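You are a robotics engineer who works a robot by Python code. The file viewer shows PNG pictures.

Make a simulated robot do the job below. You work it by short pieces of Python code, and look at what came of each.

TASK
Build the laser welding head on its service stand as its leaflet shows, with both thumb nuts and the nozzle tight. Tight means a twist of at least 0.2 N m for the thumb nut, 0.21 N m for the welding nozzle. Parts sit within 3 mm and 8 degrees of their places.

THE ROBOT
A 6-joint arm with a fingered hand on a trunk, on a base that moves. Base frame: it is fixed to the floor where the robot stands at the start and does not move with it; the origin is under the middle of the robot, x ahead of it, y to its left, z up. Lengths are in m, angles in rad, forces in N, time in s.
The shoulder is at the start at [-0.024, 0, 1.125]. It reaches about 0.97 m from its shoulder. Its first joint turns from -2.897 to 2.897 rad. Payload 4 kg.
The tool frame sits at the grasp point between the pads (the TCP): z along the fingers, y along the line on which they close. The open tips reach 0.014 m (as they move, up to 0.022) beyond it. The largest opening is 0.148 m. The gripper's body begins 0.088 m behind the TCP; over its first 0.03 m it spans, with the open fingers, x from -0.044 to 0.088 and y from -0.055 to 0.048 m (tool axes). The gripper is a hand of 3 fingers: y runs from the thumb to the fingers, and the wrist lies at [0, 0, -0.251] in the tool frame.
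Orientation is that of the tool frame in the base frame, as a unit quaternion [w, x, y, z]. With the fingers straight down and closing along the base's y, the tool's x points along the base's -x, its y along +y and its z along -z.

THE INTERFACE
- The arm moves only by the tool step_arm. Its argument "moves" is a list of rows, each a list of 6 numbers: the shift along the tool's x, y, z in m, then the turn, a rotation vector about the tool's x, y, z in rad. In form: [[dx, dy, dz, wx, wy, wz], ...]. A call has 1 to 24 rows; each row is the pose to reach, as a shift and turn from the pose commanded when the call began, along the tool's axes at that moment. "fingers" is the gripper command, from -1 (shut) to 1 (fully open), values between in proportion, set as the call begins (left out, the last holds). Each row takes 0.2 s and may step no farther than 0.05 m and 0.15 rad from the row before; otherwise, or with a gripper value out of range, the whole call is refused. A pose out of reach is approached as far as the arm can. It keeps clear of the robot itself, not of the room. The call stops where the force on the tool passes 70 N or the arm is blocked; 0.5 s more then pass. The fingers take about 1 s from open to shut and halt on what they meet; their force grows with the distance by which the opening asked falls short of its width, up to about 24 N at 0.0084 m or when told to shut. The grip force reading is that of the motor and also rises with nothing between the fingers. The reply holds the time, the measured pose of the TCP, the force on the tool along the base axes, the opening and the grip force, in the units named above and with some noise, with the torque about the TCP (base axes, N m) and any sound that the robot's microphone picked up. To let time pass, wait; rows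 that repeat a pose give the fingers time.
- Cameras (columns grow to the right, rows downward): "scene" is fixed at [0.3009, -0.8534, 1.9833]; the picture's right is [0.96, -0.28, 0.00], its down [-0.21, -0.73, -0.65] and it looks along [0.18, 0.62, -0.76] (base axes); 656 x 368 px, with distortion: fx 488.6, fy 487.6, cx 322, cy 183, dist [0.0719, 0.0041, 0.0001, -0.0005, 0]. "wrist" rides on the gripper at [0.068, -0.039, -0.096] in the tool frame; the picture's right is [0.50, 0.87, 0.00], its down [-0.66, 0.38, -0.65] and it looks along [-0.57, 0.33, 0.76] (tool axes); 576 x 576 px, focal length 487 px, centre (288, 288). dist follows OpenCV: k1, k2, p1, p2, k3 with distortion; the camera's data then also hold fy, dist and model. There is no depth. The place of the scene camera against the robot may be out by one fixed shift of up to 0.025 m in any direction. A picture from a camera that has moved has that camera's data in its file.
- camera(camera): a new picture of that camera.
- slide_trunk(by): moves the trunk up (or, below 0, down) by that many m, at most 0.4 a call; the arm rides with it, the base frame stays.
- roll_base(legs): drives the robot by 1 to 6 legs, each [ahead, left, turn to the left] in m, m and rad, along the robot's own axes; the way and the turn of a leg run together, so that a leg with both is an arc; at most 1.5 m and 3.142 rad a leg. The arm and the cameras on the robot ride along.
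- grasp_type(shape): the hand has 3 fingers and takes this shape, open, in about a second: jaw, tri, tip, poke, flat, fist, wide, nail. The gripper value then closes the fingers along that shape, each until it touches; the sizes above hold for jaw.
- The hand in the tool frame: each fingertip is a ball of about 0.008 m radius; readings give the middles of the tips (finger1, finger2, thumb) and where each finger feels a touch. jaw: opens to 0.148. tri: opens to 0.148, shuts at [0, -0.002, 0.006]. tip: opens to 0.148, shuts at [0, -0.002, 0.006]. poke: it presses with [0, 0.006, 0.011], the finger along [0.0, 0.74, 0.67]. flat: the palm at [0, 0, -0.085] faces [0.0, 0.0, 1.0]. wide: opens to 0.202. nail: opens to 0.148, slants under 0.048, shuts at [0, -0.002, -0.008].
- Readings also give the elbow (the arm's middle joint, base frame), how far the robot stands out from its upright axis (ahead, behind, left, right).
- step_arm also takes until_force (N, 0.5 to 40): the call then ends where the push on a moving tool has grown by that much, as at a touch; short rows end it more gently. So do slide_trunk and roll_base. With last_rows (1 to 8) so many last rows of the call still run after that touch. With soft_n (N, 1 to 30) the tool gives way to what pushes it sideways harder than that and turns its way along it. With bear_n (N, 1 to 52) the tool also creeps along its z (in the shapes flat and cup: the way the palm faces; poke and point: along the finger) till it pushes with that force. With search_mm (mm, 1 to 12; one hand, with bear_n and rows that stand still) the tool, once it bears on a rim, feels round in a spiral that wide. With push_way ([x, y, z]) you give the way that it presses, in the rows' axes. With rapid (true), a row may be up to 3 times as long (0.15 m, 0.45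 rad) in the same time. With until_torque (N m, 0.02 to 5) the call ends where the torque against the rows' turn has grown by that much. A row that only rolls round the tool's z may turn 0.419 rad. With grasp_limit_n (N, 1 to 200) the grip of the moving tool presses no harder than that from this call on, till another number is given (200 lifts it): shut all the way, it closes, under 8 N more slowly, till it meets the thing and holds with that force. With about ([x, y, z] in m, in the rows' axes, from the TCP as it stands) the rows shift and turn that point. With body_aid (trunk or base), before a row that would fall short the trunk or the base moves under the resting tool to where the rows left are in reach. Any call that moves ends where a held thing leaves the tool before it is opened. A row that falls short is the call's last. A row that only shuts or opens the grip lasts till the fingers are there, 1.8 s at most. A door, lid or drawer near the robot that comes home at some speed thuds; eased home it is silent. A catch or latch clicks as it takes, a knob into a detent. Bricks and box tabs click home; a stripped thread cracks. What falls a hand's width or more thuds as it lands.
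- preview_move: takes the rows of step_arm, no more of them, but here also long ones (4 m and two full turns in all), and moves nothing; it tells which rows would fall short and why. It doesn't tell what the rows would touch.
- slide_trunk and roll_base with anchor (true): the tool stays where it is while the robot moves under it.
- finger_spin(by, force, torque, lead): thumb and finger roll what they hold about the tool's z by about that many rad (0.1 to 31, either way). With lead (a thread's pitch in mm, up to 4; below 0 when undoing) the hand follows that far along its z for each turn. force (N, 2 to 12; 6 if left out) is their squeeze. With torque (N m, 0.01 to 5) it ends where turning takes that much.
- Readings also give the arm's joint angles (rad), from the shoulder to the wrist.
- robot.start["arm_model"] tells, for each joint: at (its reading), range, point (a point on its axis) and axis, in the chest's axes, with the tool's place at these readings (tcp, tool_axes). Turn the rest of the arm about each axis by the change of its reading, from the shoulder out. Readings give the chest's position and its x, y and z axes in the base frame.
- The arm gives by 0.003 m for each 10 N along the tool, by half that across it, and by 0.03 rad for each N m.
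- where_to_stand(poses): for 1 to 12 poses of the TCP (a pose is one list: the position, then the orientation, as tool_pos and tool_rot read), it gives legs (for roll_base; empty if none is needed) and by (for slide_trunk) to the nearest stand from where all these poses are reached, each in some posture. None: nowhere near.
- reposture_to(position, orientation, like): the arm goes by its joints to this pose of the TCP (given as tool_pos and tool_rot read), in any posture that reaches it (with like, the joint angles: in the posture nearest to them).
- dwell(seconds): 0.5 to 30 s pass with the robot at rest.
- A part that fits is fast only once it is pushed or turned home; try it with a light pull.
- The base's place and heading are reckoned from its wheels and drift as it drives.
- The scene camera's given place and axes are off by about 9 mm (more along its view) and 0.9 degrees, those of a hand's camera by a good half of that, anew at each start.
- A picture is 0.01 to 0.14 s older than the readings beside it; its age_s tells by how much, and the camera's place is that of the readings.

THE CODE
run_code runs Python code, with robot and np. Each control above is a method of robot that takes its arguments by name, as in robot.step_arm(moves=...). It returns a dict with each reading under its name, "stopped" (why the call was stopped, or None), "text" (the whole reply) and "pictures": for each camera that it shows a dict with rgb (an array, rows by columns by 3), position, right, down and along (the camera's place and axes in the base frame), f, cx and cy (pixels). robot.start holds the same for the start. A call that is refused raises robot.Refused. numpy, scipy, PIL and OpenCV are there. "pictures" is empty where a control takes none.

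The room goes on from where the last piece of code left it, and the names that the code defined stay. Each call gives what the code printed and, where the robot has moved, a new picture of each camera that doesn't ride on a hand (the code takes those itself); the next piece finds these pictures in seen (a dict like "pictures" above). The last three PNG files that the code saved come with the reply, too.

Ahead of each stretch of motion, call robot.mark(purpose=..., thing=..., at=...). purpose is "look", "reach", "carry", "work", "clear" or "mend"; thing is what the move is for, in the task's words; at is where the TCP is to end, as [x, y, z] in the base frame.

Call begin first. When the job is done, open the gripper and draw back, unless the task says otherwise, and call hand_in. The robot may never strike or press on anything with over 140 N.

Request:
begin()

```text
The code runs in /workdir/runs/start0.
t: 0.0
tool_pos: [0.309, 0.1533, 1.2031]
tool_rot: [-0.001, 0.0, 1.0, 0.0]
force: [0.2, 0.4, 0.3]
moment: [-0.01, 0.03, -0.02]
finger_gap: 0.1479
finger_force: 0.1
shape: jaw
fingertips: [[0.0707, 0.0403, 0.0059], [-0.0707, 0.0406, 0.0059], [-0.0002, -0.0816, 0.0069]]
joint angles: [-0.49, -0.159, 0.0, 1.857, -0.065, 1.326, -1.068]
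elbow: [0.0087, -0.0082, 1.5024]
trunk travel left (down, up): [-0.275, 0.042]
robot x, y, heading: [0.0002, 0.0038, -0.002]
stands out: [0.392, 0.278, 0.349, 0.26]
chest position: [-0.0543, 0.0005, 1.1294]
chest axes: [[0.9912, 0.0, -0.1322], [0.0, 1.0, 0.0], [0.1322, 0.0, 0.9912]]
at 0 s; pictures: scene
```

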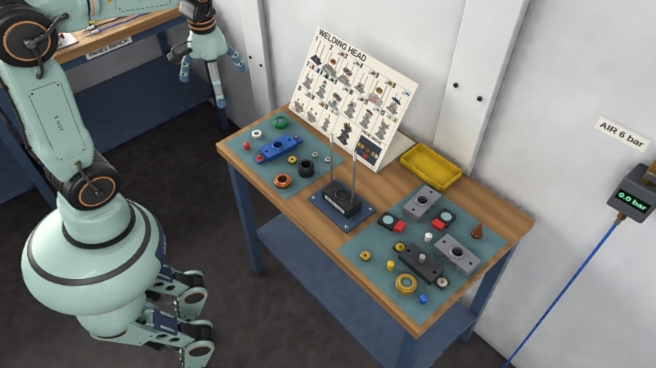

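```python
from PIL import Image
import json
print(robot.start.keys())
print(robot.start['text'])
print(robot.start['arm_model'])
for k,v in robot.start['pictures'].items():
    print(k,{a:b for a,b in v.items() if a!='rgb'})
r=robot.camera(camera='scene')
p=r['pictures']['scene']
im=Image.fromarray(p['rgb']).crop((200,10,560,350)).resize((1440,1360),Image.LANCZOS); im.save('s.png')
r=robot.camera(camera='wrist')
p=r['pictures']['wrist']
print({a:b for a,b in p.items() if a!='rgb'})
Image.fromarray(p['rgb']).save('w.png')
print(r['text'])
```

```text
dict_keys(['stopped', 'text', 't', 'tool_pos', 'tool_rot', 'force', 'moment', 'finger_gap', 'finger_force', 'shape', 'fingertips', 'joint angles', 'elbow', 'trunk travel left (down, up)', 'robot x, y, heading', 'stands out', 'chest position', 'chest axes', 'pictures', 'arm_model'])
t: 0.0
tool_pos: [0.309, 0.1533, 1.2031]
tool_rot: [-0.001, 0.0, 1.0, 0.0]
force: [0.2, 0.4, 0.3]
moment: [-0.01, 0.03, -0.02]
finger_gap: 0.1479
finger_force: 0.1
shape: jaw
fingertips: [[0.0707, 0.0403, 0.0059], [-0.0707, 0.0406, 0.0059], [-0.0002, -0.0816, 0.0069]]
joint angles: [-0.49, -0.159, 0.0, 1.857, -0.065, 1.326, -1.068]
elbow: [0.0087, -0.0082, 1.5024]
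trunk travel left (down, up): [-0.275, 0.042]
robot x, y, heading: [0.0002, 0.0038, -0.002]
stands out: [0.392, 0.278, 0.349, 0.26]
chest position: [-0.0543, 0.0005, 1.1294]
chest axes: [[0.9912, 0.0, -0.1322], [0.0, 1.0, 0.0], [0.1322, 0.0, 0.9912]]
{'at': [-0.49131, -0.15865, 0.0, 1.85738, -0.06458, 1.32575, -1.06727], 'range': [[-2.86234, 2.86234], [-1.46608, 2.05949], [0.0, 0.0], [0.03491, 2.56563], [-2.86234, 2.86234], [-2.00713, 2.00713], [-3.00197, 3.00197]], 'point': [[0.03, 0.0, -0.1675], [0.03, 0.0, 0.0], [0.0144, -0.0084, 0.1109], [0.0109, -0.0102, 0.3757], [0.1119, 0.0438, 0.3993], [0.3175, 0.1538, 0.3693], [0.3267, 0.1538, 0.2999]], 'axis': [[0.0, 0.0, -1.0], [-0.4717, 0.8817, 0.0], [0.0, 0.0, 0.0], [-0.4717, 0.8817, 0.0], [0.8745, 0.4679, -0.1276], [-0.478, 0.876, -0.064], [0.1327, 0.0, -0.9912]], 'slides': [False, False, False, False, False, False, False], 'tcp': [0.3507, 0.1538, 0.1208], 'tool_axes': [[-0.9912, 0.0002, -0.1327], [0.0002, 1.0, 0.0], [0.1327, 0.0, -0.9912]]}
scene {'position': array([ 0.3009, -0.8534,  1.9833]), 'right': array([ 0.9598, -0.2808,  0.    ]), 'down': array([-0.2137, -0.7302, -0.6489]), 'along': array([ 0.1822,  0.6228, -0.7609]), 'f': 488.6, 'cx': 322.0, 'cy': 183.0, 'fy': 487.6, 'dist': array([ 0.0719,  0.0041,  0.0001, -0.0005,  0.    ]), 'model': 'radial', 'age_s': 0.034}
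wrist {'position': array([0.2415, 0.114 , 1.2985]), 'right': array([-0.4996,  0.8662,  0.0026]), 'down': array([0.6549, 0.3758, 0.6556]), 'along': array([ 0.5669,  0.3294, -0.7551]), 'f': 487.3, 'cx': 288.0, 'cy': 288.0, 'age_s': 0.013}
{'position': array([0.2415, 0.114 , 1.2985]), 'right': array([-0.4996,  0.8662,  0.0026]), 'down': array([0.6549, 0.3758, 0.6556]), 'along': array([ 0.5669,  0.3294, -0.7551]), 'f': 487.3, 'cx': 288.0, 'cy': 288.0, 'age_s': 0.013}
taken
at 0 s; pictures: s.png, w.png
```

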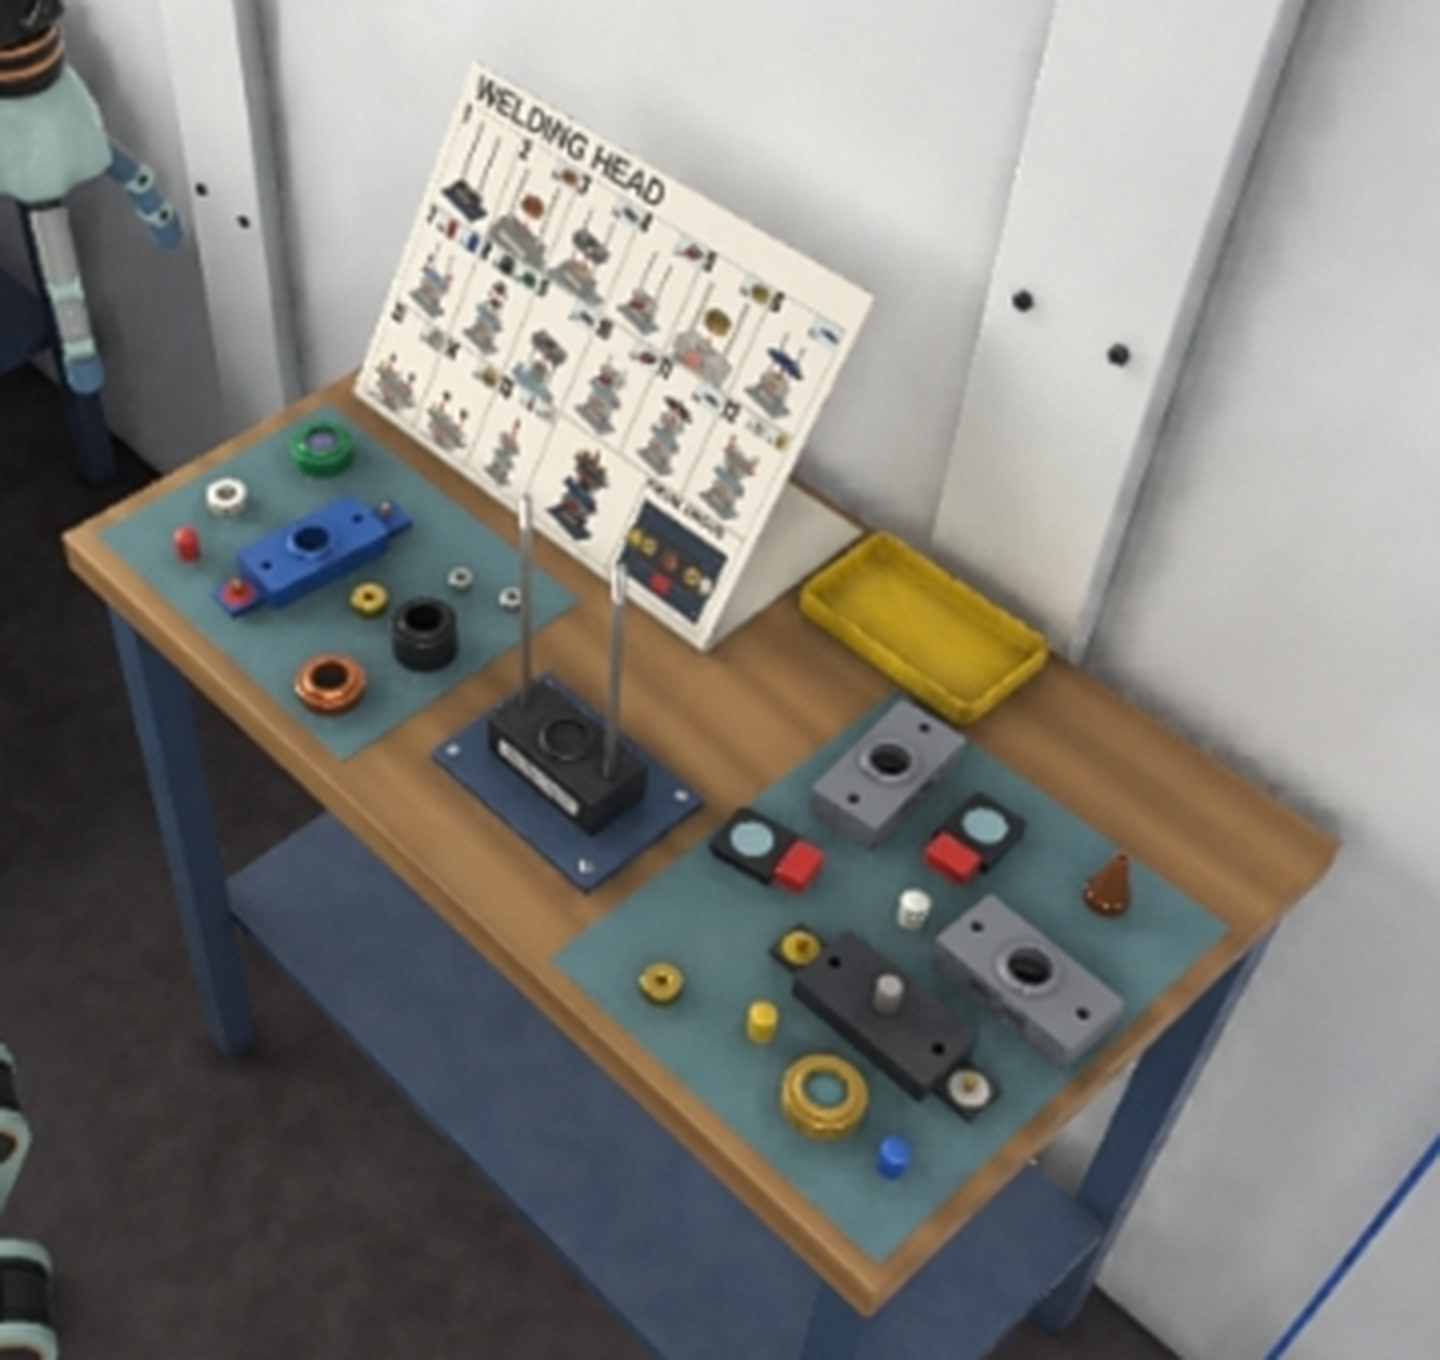

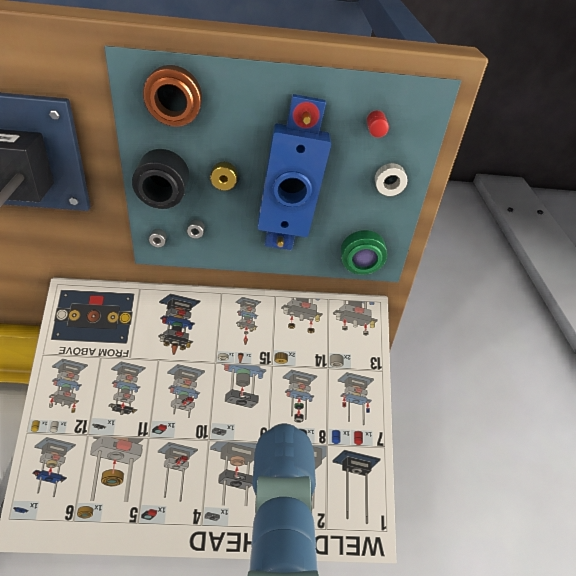

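```python
import cv2
def shot(cam='wrist',n=1):
    ps=[robot.camera(camera=cam)['pictures'][cam] for i in range(n)]
    p=dict(ps[0]); p['rgb']=np.mean([q['rgb'].astype(float) for q in ps],0).round().astype(np.uint8)
    for k in ['position','right','down','along']:
        p[k]=np.mean([q[k] for q in ps],0)
    return p
W0=shot('wrist',8)
S0=shot('scene',8)
im=Image.fromarray(W0['rgb']).rotate(180)
im.crop((170,10,576,310)).resize((1624,1200),Image.LANCZOS).save('a.png')
im.crop((90,280,576,576)).resize((1620,987),Image.LANCZOS).save('b.png')
```

```text
at 0 s; pictures: a.png, b.png
```

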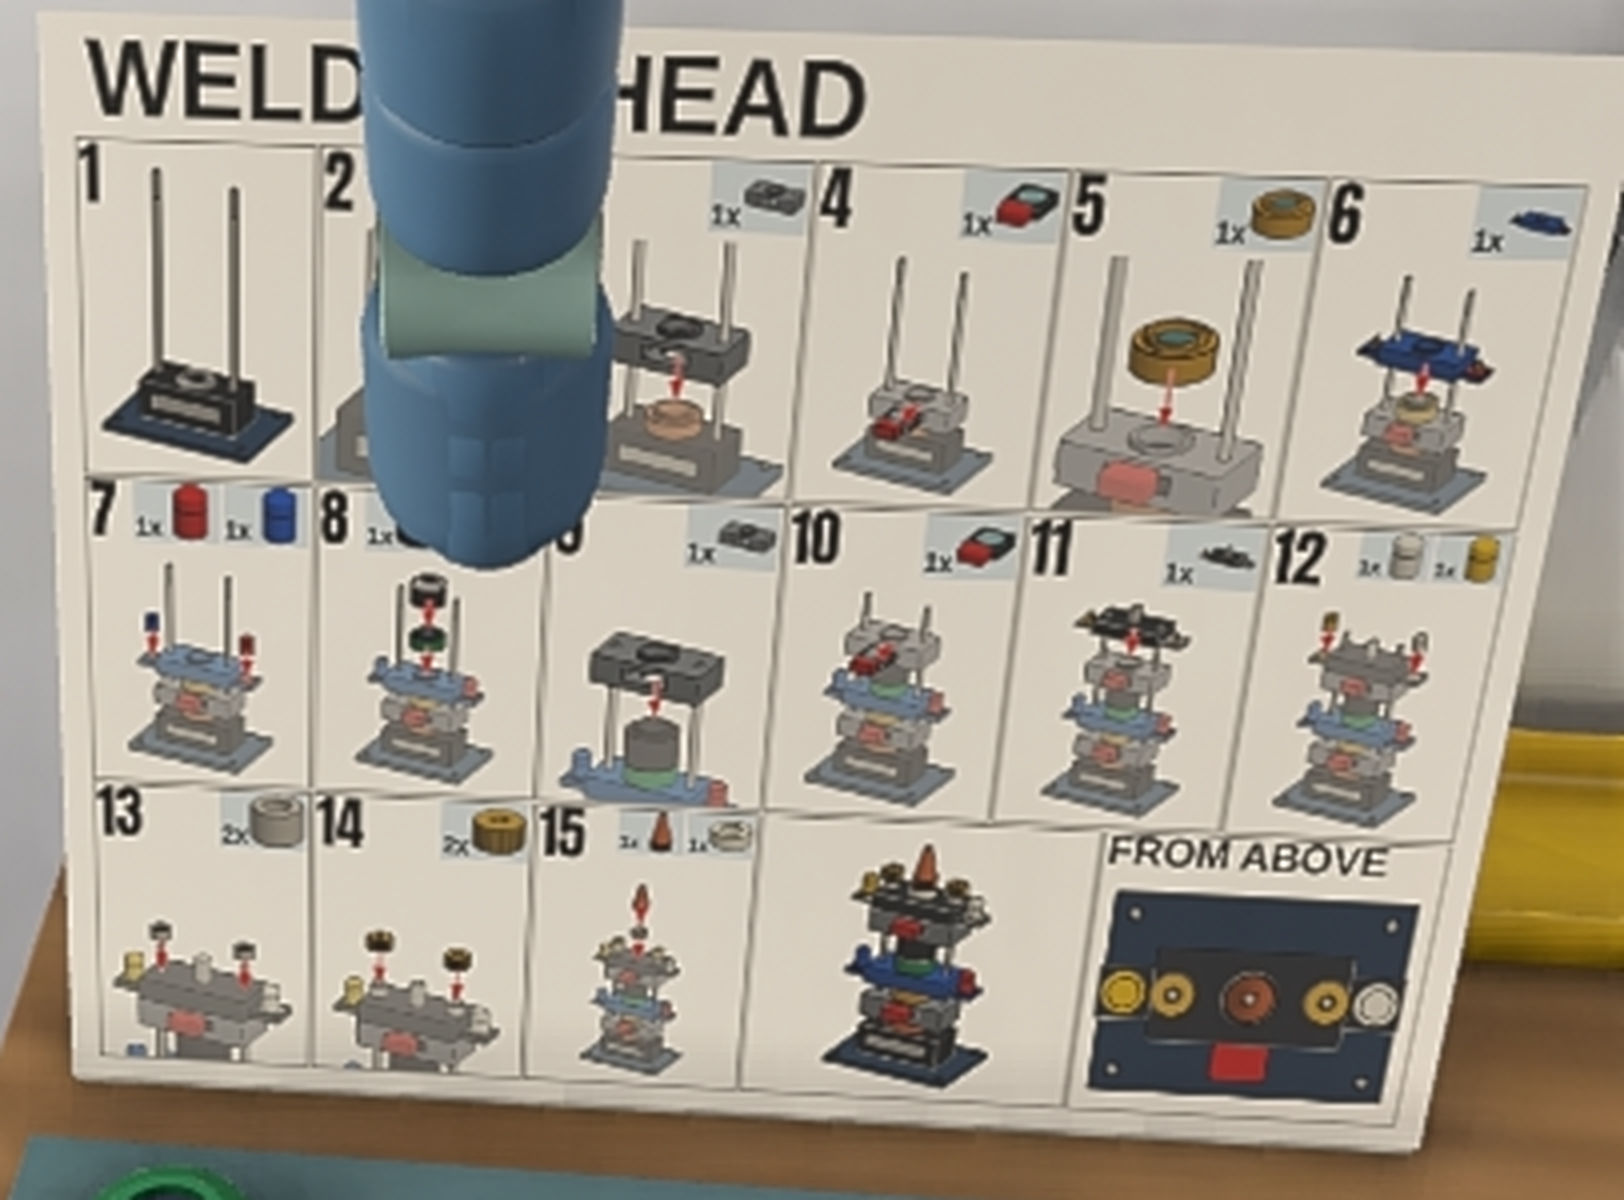

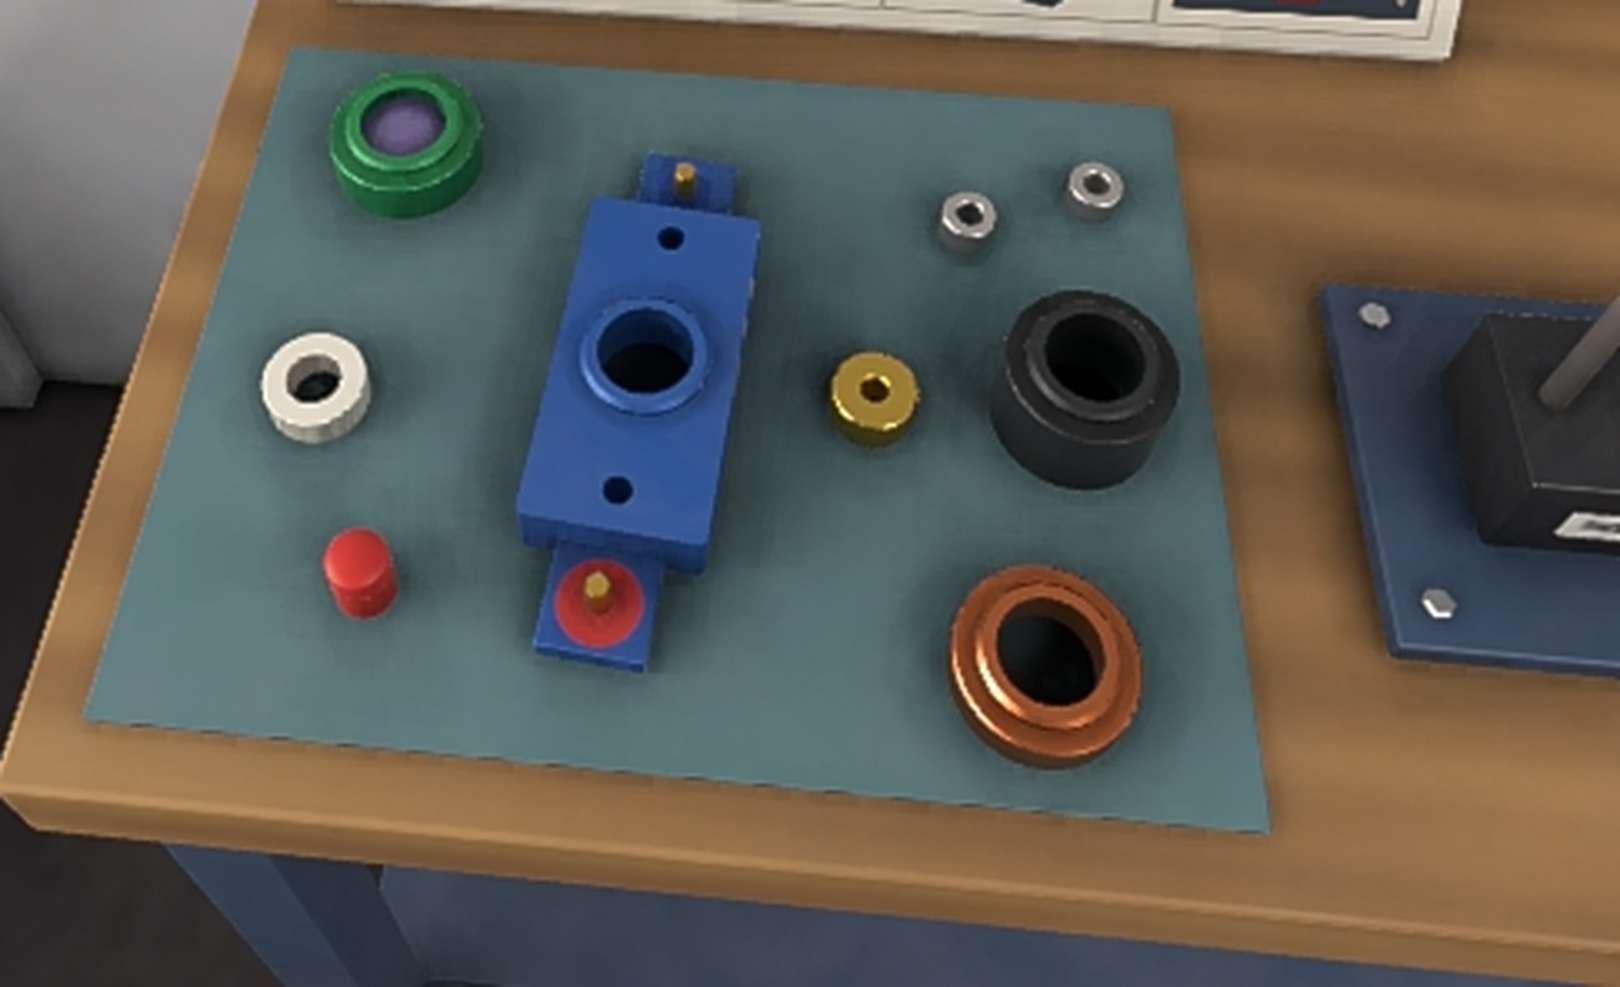

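```python
from scipy.spatial.transform import Rotation as Rot
np.set_printoptions(precision=4,suppress=True,linewidth=160)
def Kof(p):
    return np.array([[p['f'],0,p['cx']],[0,p.get('fy',p['f']),p['cy']],[0,0,1.]])
def ray(p,uv):
    d=p.get('dist',np.zeros(5))
    xy=cv2.undistortPoints(np.array([[uv]],float),Kof(p),np.array(d,float))[0,0]
    v=xy[0]*p['right']+xy[1]*p['down']+p['along']
    return v/np.linalg.norm(v)
def onz(p,uv,z):
    v=ray(p,uv); return p['position']+v*(z-p['position'][2])/v[2]
def proj(p,X):
    X=np.atleast_2d(np.array(X,float))-p['position']
    C=np.stack([X@p['right'],X@p['down'],X@p['along']],1)
    uv,_=cv2.projectPoints(C,np.zeros(3),np.zeros(3),Kof(p),np.array(p.get('dist',np.zeros(5)),float))
    return uv[:,0] if len(X)>1 else uv[0,0]
def tri(obs):
    A=np.zeros((3,3));b=np.zeros(3)
    for p,uv in obs:
        v=ray(p,uv);M=np.eye(3)-np.outer(v,v);A+=M;b+=M@p['position']
    X=np.linalg.solve(A,b)
    return X,[np.round(proj(p,X)-np.array(uv),1) for p,uv in obs]
def crop(p,box,s,name,grid=None,marks=None):
    from PIL import ImageDraw
    im=Image.fromarray(p['rgb']).crop(box).resize((int((box[2]-box[0])*s),int((box[3]-box[1])*s)),Image.BICUBIC)
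    d=ImageDraw.Draw(im)
    if grid:
        for x in range((box[0]//grid+1)*grid,box[2],grid):
            X=(x+.5-box[0])*s; d.line([(X,0),(X,8)],fill=(255,255,0)); d.text((X+2,8),str(x),fill=(255,255,0))
            for y in range((box[1]//grid+1)*grid,box[3],grid):
                Y=(y+.5-box[1])*s; d.ellipse([X-1,Y-1,X+1,Y+1],fill=(255,255,0))
        for y in range((box[1]//grid+1)*grid,box[3],grid):
            Y=(y+.5-box[1])*s; d.line([(0,Y),(8,Y)],fill=(255,255,0)); d.text((10,Y-5),str(y),fill=(255,255,0))
    if marks is not None:
        for m in marks:
            X=(m[0]+.5-box[0])*s;Y=(m[1]+.5-box[1])*s
            d.ellipse([X-1.2,Y-1.2,X+1.2,Y+1.2],fill=(255,0,255))
    im.save(name)
def sc(x,y): return (200+x/4-.5,10+y/4-.5)
def wb(x,y): return (575-(90+x*0.3-.5),575-(280+y*0.3-.5))
pairs={'matFL':(sc(100,540),wb(85,718)),'matFR':(sc(345,760),wb(1270,832)),'matBR':(sc(577,603),wb(1168,108)),'matBL':(sc(328,405),wb(293,46)),
'tabFL':(sc(66,537),wb(0,790)),'copper':(sc(330,677),wb(1050,655)),'green':(sc(322,440),wb(404,122)),'white':(sc(227,492),wb(315,378)),'blue':(sc(311,541),wb(645,350)),
'black':(sc(425,615),wb(1093,358)),'nut':(sc(369,595),wb(875,388)),'sp1':(sc(460,576),wb(969,215)),'sp2':(sc(511,596),wb(1096,185)),'boltFL':(sc(453,749),wb(1438,603)),'boltBL':(sc(547,686),wb(1375,315)),'rodL':(sc(527,703),wb(1552,400))}
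for k,(a,b) in pairs.items():
    print(k,*tri([(S0,a),(W0,b)]))
crop(S0,(290,110,510,330),6,'a.png',grid=10)
```

```text
matFL [0.3025 0.327  0.841 ] [array([-3.3,  1.6]), array([-6.5, 13.1])]
matFR [0.4377 0.0399 0.8439] [array([-4.1,  3. ]), array([-1.7, 18.4])]
matBR [0.6574 0.1423 0.8402] [array([-2.1,  3.5]), array([ 0.8, 10.5])]
matBL [0.5272 0.4448 0.827 ] [array([-1.2,  2.8]), array([1.2, 8.1])]
tabFL [0.2766 0.3267 0.8535] [array([-3.5,  1.3]), array([-8.1, 13.4])]
copper [0.4443 0.1071 0.8608] [array([-3.7,  3.1]), array([-1.7, 16.7])]
green [0.5049 0.3711 0.8543] [array([-1.7,  3.1]), array([ 0.7, 10.2])]
white [0.4127 0.3356 0.8523] [array([-2.7,  2.8]), array([-1.9, 12.5])]
blue [0.4656 0.2483 0.8642] [array([-2.5,  2.9]), array([-0.8, 12.1])]
black [0.5263 0.1297 0.8776] [array([-3.3,  3.9]), array([-0.2, 15.9])]
nut [0.4954 0.1838 0.8561] [array([-3. ,  3.4]), array([-0.7, 14. ])]
sp1 [0.5714 0.1853 0.8523] [array([-2.6,  3.7]), array([ 0.4, 12.8])]
sp2 [0.6043 0.1527 0.8523] [array([-2.5,  3.8]), array([ 0.6, 12.5])]
boltFL [0.5162 0.0183 0.8529] [array([-3.7,  3.5]), array([-0.2, 16.6])]
boltBL [0.6028 0.0572 0.8504] [array([-3. ,  3.9]), array([ 0.5, 14.1])]
rodL [0.5712 0.0127 0.8902] [array([-3.7,  4.3]), array([ 0.6, 17.7])]
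at 0 s; pictures: a.png
```

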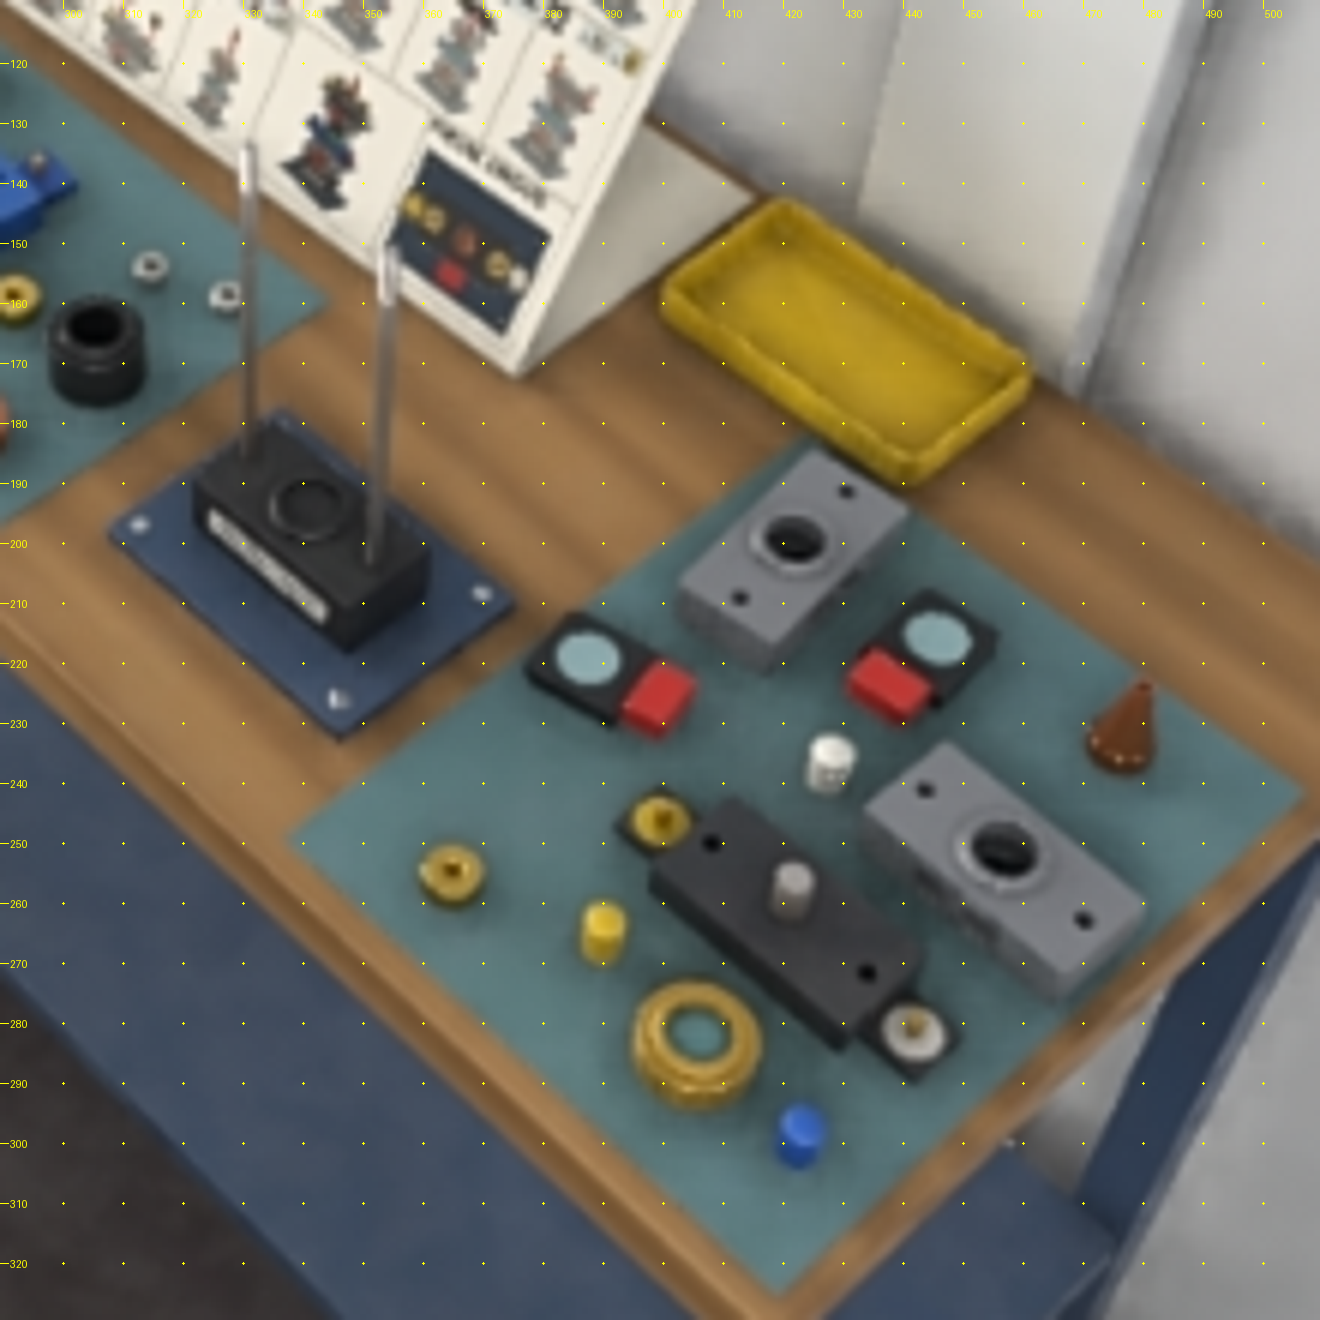

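```python
crop(S0,(150,0,270,120),10,'a.png',grid=10)
zt=0.84
pts={'rodL':((331,185),0.89),'rodR':((351.5,203),0.89),'ctr':((340.7,193.7),0.893),'pFL':((307.5,198.5),zt+.008),'pFR':((346,232),zt+.008),'pBR':((375.5,209),zt+.008),'pBL':((335.5,177.5),zt+.008),
'mat2FL':((337.5,249),zt),'mat2FR':((419,325),zt),'mat2BR':((507,242),zt),
'g1h1':((412.7,209),zt+.035),'g1h2':((430.5,191.3),zt+.035),'g1a':((402.5,207),zt+.035),'g1b':((417,216),zt+.035),'g1c':((441,194.5),zt+.035),'g1d':((426,184),zt+.035),
'g2h1':((443.7,241),zt+.035),'g2h2':((470,262.7),zt+.035),'k1':((408,250),zt+.025),'k2':((434,271.5),zt+.025),'noz':((476,233),zt),'gold':((406,282),zt+.02),'bluecap':((423,297),zt+.02),'nut2':((365,254.5),zt+.012),'dr1':((387.5,219),zt+.012),'dr1h':((399.5,225),zt+.018),'dr2':((445.7,215.7),zt+.012),'dr2h':((437.7,223),zt+.018)}
for k,(uv,z) in pts.items(): print(k,onz(S0,uv,z))
for nm,b,t in [('L',(331,185),(330.7,133.5)),('R',(351.5,203),(354.5,150))]:
    B=onz(S0,b,0.89)
    zs=np.arange(1.0,1.2,0.001); e=[np.linalg.norm(proj(S0,[B[0],B[1],z])-t) for z in zs]
    print(nm,zs[np.argmin(e)],min(e))
tp=np.array(robot.start['tool_pos']);Rt=Rot.from_quat(np.roll(robot.start['tool_rot'],-1)).as_matrix()
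for f in robot.start['fingertips']+[[0,0,-.085],[0,0,-.136]]: print(proj(S0,tp+Rt@np.array(f)))
```

```text
rodL [0.5858 0.0267 0.89  ]
rodR [ 0.6221 -0.0539  0.89  ]
ctr [ 0.6023 -0.015   0.893 ]
pFL [0.5143 0.0297 0.848 ]
pFR [ 0.5866 -0.1171  0.848 ]
pBR [ 0.6945 -0.0639  0.848 ]
pBL [0.619  0.0856 0.848 ]
mat2FL [ 0.5484 -0.1593  0.84  ]
mat2FR [ 0.674  -0.4233  0.84  ]
mat2BR [ 1.0047 -0.2669  0.84  ]
g1h1 [ 0.7866 -0.1122  0.875 ]
g1h2 [ 0.8623 -0.0662  0.875 ]
g1a [ 0.7616 -0.0974  0.875 ]
g1b [ 0.7883 -0.1385  0.875 ]
g1c [ 0.8864 -0.0858  0.875 ]
g1d [ 0.8614 -0.0366  0.875 ]
g2h1 [ 0.8232 -0.2358  0.875 ]
g2h2 [ 0.8588 -0.3159  0.875 ]
k1 [ 0.7238 -0.2302  0.865 ]
k2 [ 0.7625 -0.3095  0.865 ]
noz [ 0.9379 -0.2165  0.84  ]
gold [ 0.6828 -0.3154  0.86  ]
bluecap [ 0.7072 -0.366   0.86  ]
nut2 [ 0.6118 -0.204   0.852 ]
dr1 [ 0.7135 -0.1101  0.852 ]
dr1h [ 0.736 -0.143  0.858]
dr2 [ 0.8774 -0.1454  0.852 ]
dr2h [ 0.8416 -0.1663  0.858 ]
L 1.0979999999999892 1.4209325114390854
R 1.1049999999999884 0.9510711184024226
[181.0567  87.2422]
[237.1197  77.7998]
[216.8949 113.6483]
[204.9867  61.5862]
[200.7556  42.5721]
at 0 s; pictures: a.png
```

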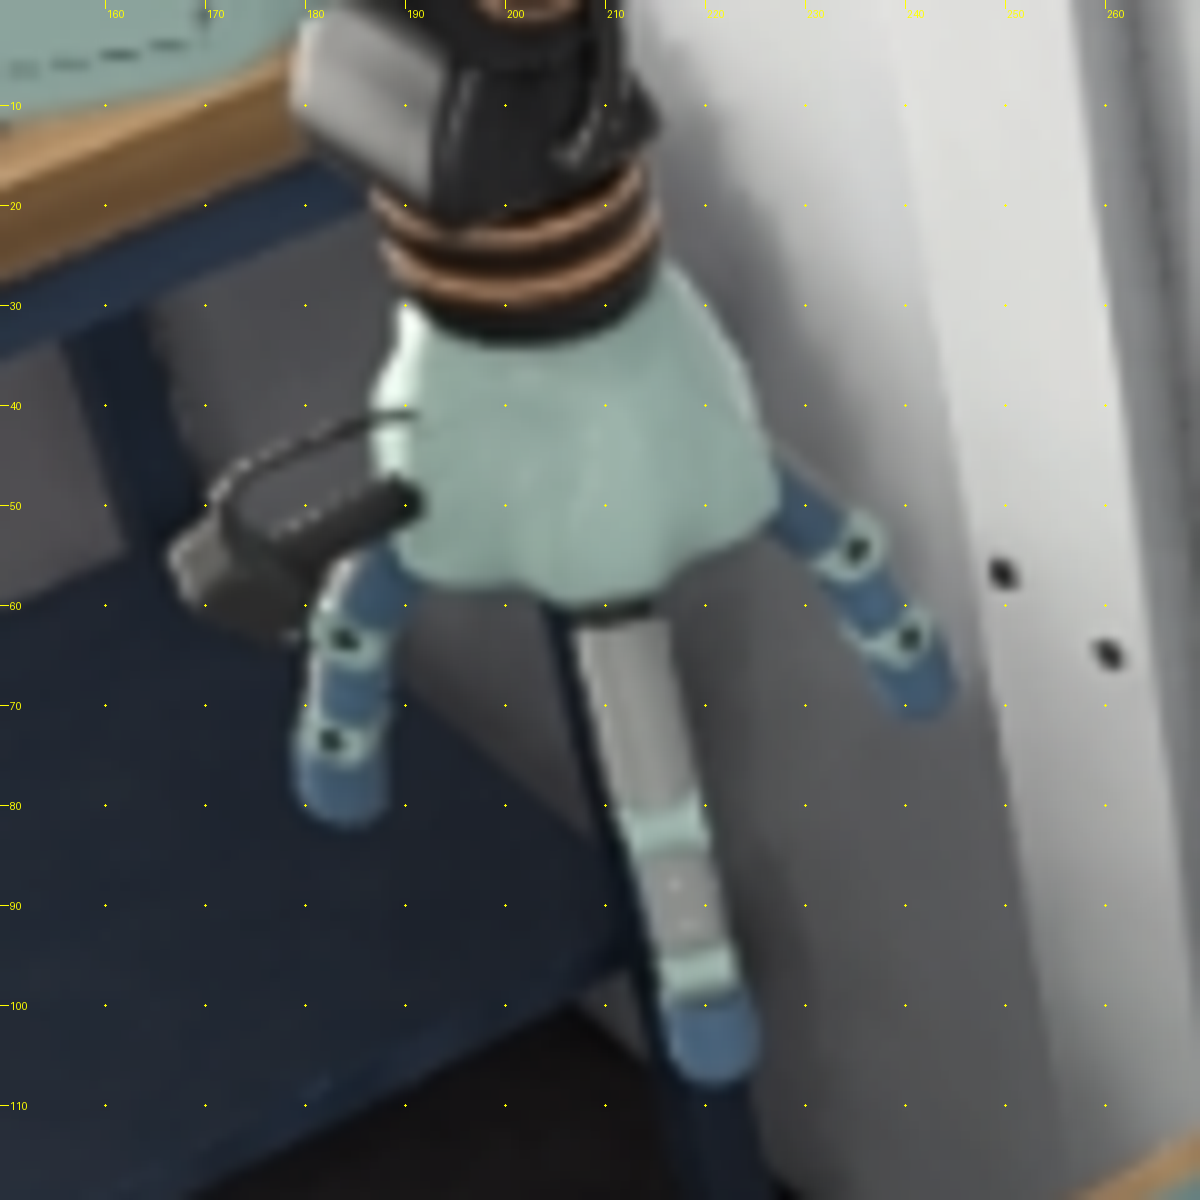

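```python
def q2R(q): return Rot.from_quat(np.roll(np.array(q,float),-1)).as_matrix()
def R2q(R): return np.roll(Rot.from_matrix(R).as_quat(),1)
def Rz(a): return Rot.from_euler('z',a,degrees=True).as_matrix()
def ori(az,tilt=0,far=150):
    # tool direction 'far' (deg in tool xy) points to azimuth az; z leans toward az by tilt
    a=np.radians(az);t=np.radians(tilt)
    h=np.array([np.cos(a),np.sin(a),0]);up=np.array([0,0,1.])
    z=h*np.sin(t)-up*np.cos(t); f=h*np.cos(t)+up*np.sin(t); g=np.cross(z,f)
    c,s=np.cos(np.radians(far)),np.sin(np.radians(far))
    return np.stack([c*f-s*g,s*f+c*g,z],1)
print(ori(30))
for k,(uv,z) in {'matFL':(wb(85,718),.84),'matFR':(wb(1270,832),.84),'matBR':(wb(1168,108),.84),'matBL':(wb(293,46),.84)}.items(): print(k,onz(W0,uv,z))
def P(pos,R): return list(map(float,pos))+list(map(float,R2q(R)))
poses=[P([0.93,-0.225,0.86],ori(0)),P([0.835,-0.285,0.86],ori(25,15)),P([0.505,0.371,0.85],ori(50,15)),P([0.413,0.336,0.85],ori(50,0)),P([0.595,-0.025,1.15],ori(25,0)),P([0.444,0.107,0.85],ori(25,20)),P([0.595,-0.025,0.9],ori(25,45))]
print(robot.where_to_stand(poses=poses))
print(robot.where_to_stand(poses=poses[1:]))
print(robot.where_to_stand(poses=poses[:1]))
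```

```text
[[-1.  0.  0.]
 [ 0.  1.  0.]
 [-0.  0. -1.]]
matFL [0.2908 0.3246 0.84  ]
matFR [0.4236 0.0362 0.84  ]
matBR [0.6424 0.1363 0.84  ]
matBL [0.5096 0.4261 0.84  ]
{'stopped': None, 'text': 'legs: [[0.3, -0.3, 0.0], [0.0, 0.0, 0.524]]\nby: -0.1', 'legs': [[0.3, -0.3, 0.0], [0.0, 0.0, 0.524]], 'by': -0.1, 'pictures': {}}
{'stopped': None, 'text': 'legs: [[0.15, -0.15, 0.0]]\nby: 0.0', 'legs': [[0.15, -0.15, 0.0]], 'by': 0.0, 'pictures': {}}
{'stopped': None, 'text': 'legs: [[0.375, -0.225, 0.0]]\nby: 0.0', 'legs': [[0.375, -0.225, 0.0]], 'by': 0.0, 'pictures': {}}
at 0 s; pictures: scene
```

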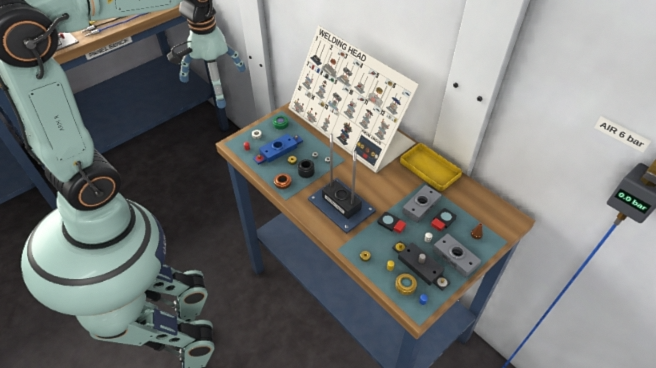

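```python
crop(S0,(0,160,440,368),3.5,'a.png',grid=20)
for z in [0.2,0.3,0.4,0.5,0.6]:
    print(z,onz(S0,(197,300),z),onz(S0,(200,352),z),'shelf',onz(S0,(257,232),z))
print(onz(S0,(216,144),.84),onz(S0,(417,334),.84),onz(S0,(534,221),.84))
```

```text
0.2 [0.0828 0.1605 0.2   ] [ 0.0699 -0.0511  0.2   ] shelf [0.373  0.4136 0.2   ]
0.3 [0.0951 0.1037 0.3   ] [ 0.0828 -0.0961  0.3   ] shelf [0.3689 0.3426 0.3   ]
0.4 [0.1073 0.0468 0.4   ] [ 0.0958 -0.141   0.4   ] shelf [0.3649 0.2715 0.4   ]
0.5 [ 0.1195 -0.0101  0.5   ] [ 0.1087 -0.186   0.5   ] shelf [0.3608 0.2005 0.5   ]
0.6 [ 0.1318 -0.0669  0.6   ] [ 0.1217 -0.231   0.6   ] shelf [0.3568 0.1294 0.6   ]
[0.2878 0.3422 0.84  ] [ 0.6601 -0.4429  0.84  ] [ 1.1143 -0.2239  0.84  ]
at 0 s; pictures: a.png
```

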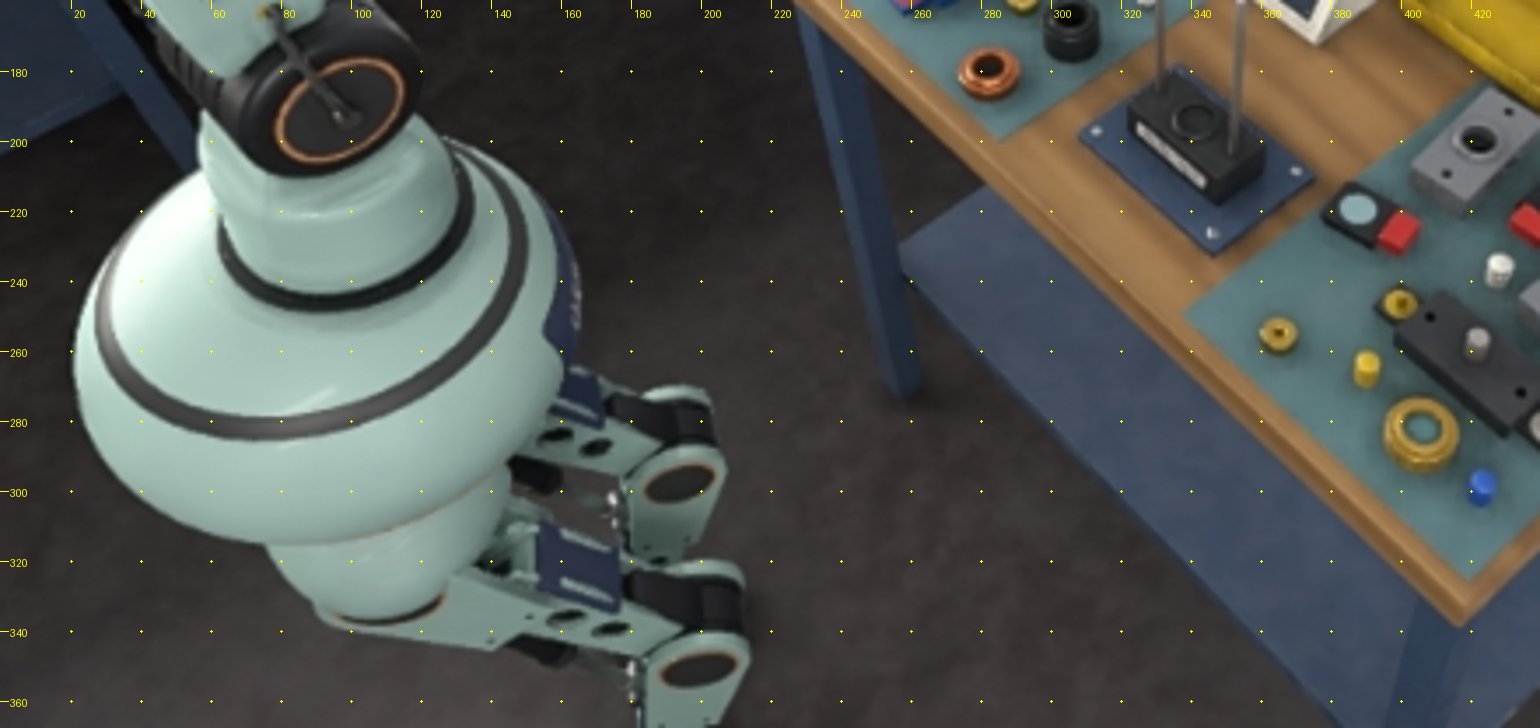

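```python
robot.mark(purpose='reach',thing='parts on the table and the service stand',at=[0.499,-0.077,1.203])
r=robot.roll_base(legs=[[0.19,-0.23,0]])
print(r['text'])
W1=shot('wrist',8); S1=shot('scene',8)
print({a:b for a,b in W1.items() if a!='rgb'})
Image.fromarray(W1['rgb']).rotate(180).resize((1440,1440),Image.LANCZOS).save('a.png')
```

```text
t: 2.7
tool_pos: [0.5009, -0.0819, 1.2029]
tool_rot: [0.001, 0.002, 1.0, -0.001]
force: [1.8, -0.7, -0.6]
moment: [-0.03, -0.02, 0.0]
finger_gap: 0.1479
finger_force: 0.0
shape: jaw
fingertips: [[0.0707, 0.0403, 0.0059], [-0.0707, 0.0406, 0.0059], [-0.0002, -0.0816, 0.0069]]
joint angles: [-0.49, -0.159, 0.0, 1.857, -0.065, 1.326, -1.068]
elbow: [0.1992, -0.2454, 1.5002]
trunk travel left (down, up): [-0.275, 0.042]
robot x, y, heading: [0.1909, -0.2379, -0.004]
stands out: [0.392, 0.278, 0.35, 0.26]
chest position: [0.1379, -0.2364, 1.1295]
chest axes: [[0.9913, -0.0027, -0.1318], [0.0027, 1.0, -0.0005], [0.1318, 0.0001, 0.9913]]
{'position': array([ 0.4342, -0.1217,  1.298 ]), 'right': array([-0.4971,  0.8677,  0.0002]), 'down': array([0.6556, 0.3754, 0.6551]), 'along': array([ 0.5683,  0.3258, -0.7555]), 'f': 487.3, 'cx': 288.0, 'cy': 288.0, 'age_s': 0.013}
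at 3 s; pictures: scene, a.png
```

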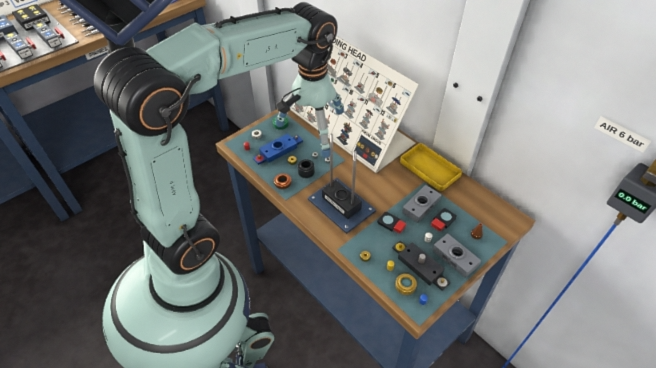

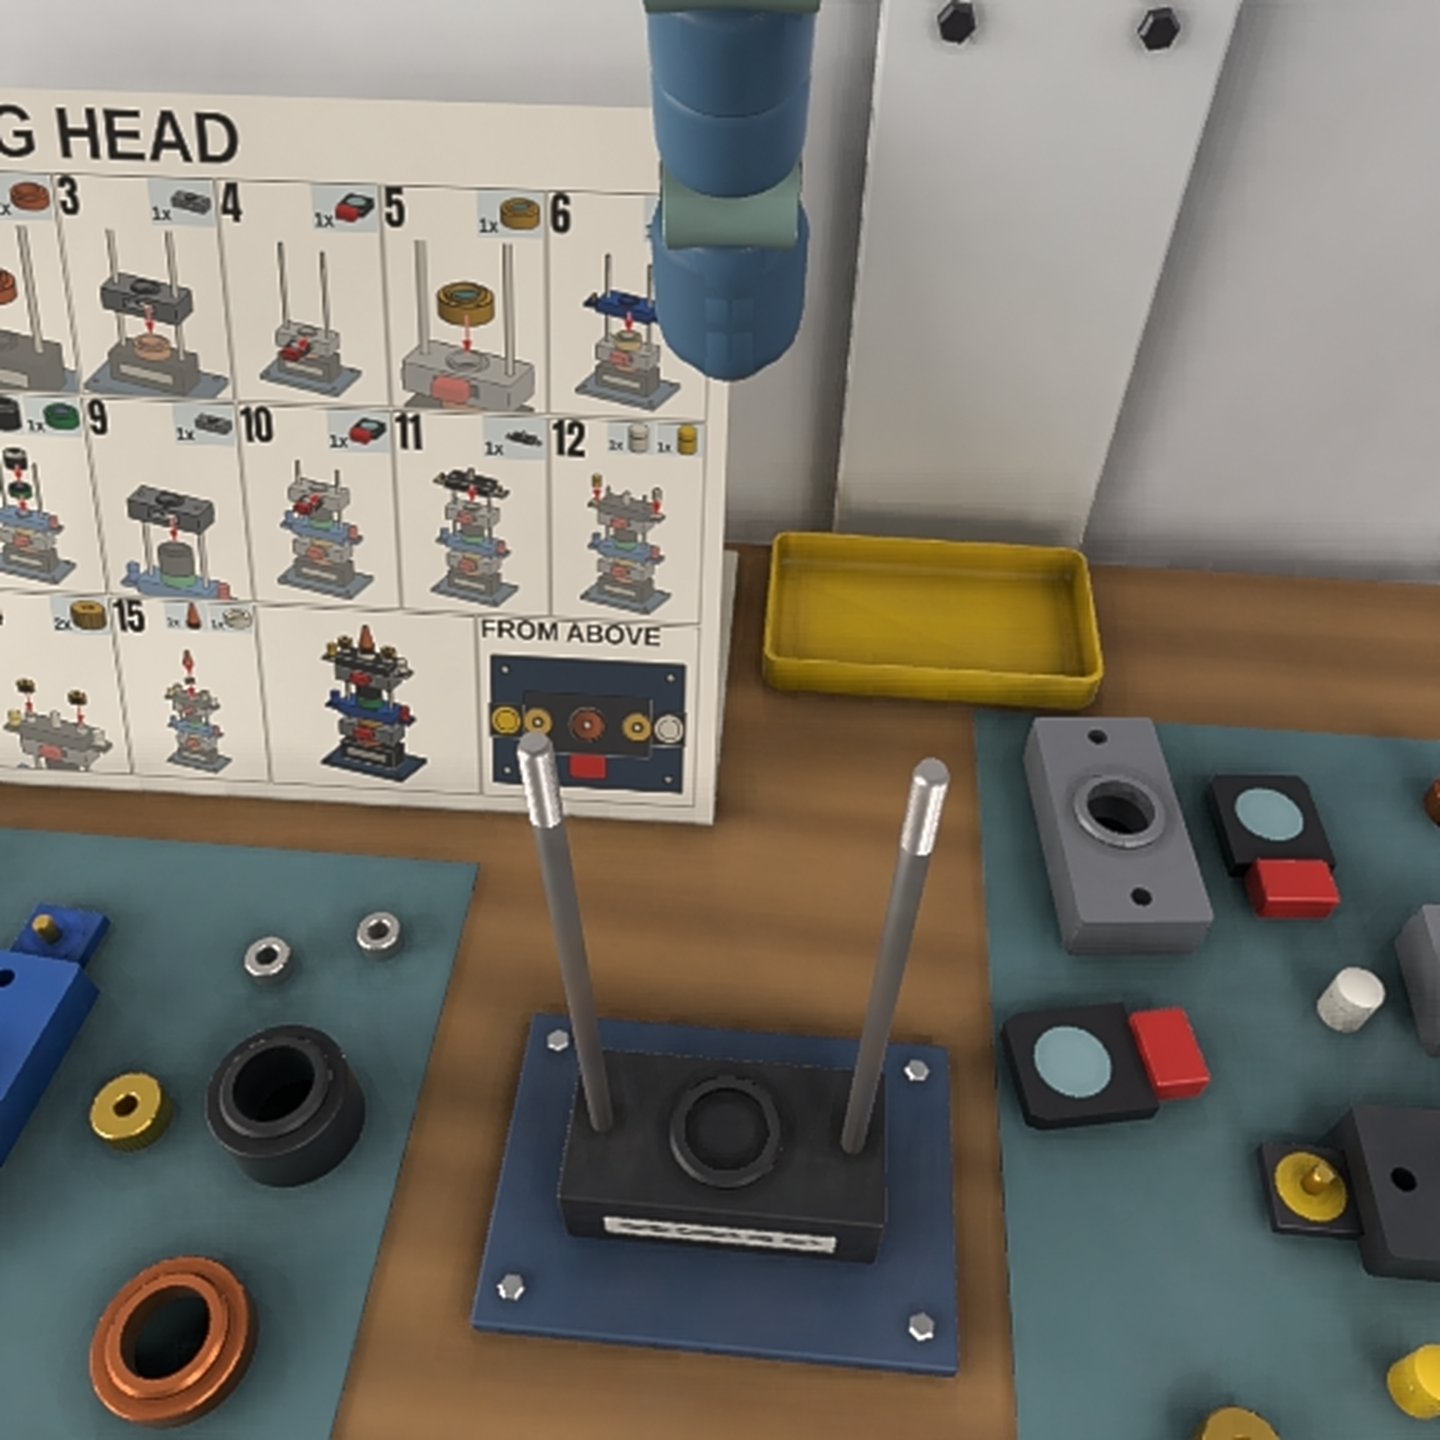

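```python
def upright(p):
    q=dict(p); q['rgb']=np.ascontiguousarray(p['rgb'][::-1,::-1]); q['right']=-p['right']; q['down']=-p['down']; q['cx']=287.5;q['cy']=287.5
    return q
U0=upright(W0);U1=upright(W1)
a=[robot.camera(camera='wrist') for i in range(5)]
print(a[0].keys())
for x in a: print(x['pictures']['wrist']['position'],x['pictures']['wrist']['along'],x['pictures']['wrist']['right'])
crop(U1,(180,280,400,560),5.5,'a.png',grid=10)
crop(U1,(0,330,200,576),6,'b.png',grid=10)
crop(U1,(376,270,576,576),5,'c.png',grid=10)
```

```text
dict_keys(['stopped', 'text', 'taken', 'pictures'])
[ 0.4342 -0.1217  1.298 ] [ 0.5683  0.3258 -0.7555] [-0.4971  0.8677  0.0002]
[ 0.4342 -0.1217  1.298 ] [ 0.5683  0.3258 -0.7555] [-0.4971  0.8677  0.0002]
[ 0.4342 -0.1217  1.298 ] [ 0.5683  0.3258 -0.7555] [-0.4971  0.8677  0.0002]
[ 0.4342 -0.1217  1.298 ] [ 0.5683  0.3258 -0.7555] [-0.4971  0.8677  0.0002]
[ 0.4342 -0.1217  1.298 ] [ 0.5683  0.3258 -0.7555] [-0.4971  0.8677  0.0002]
at 3 s; pictures: a.png, b.png, c.png
```

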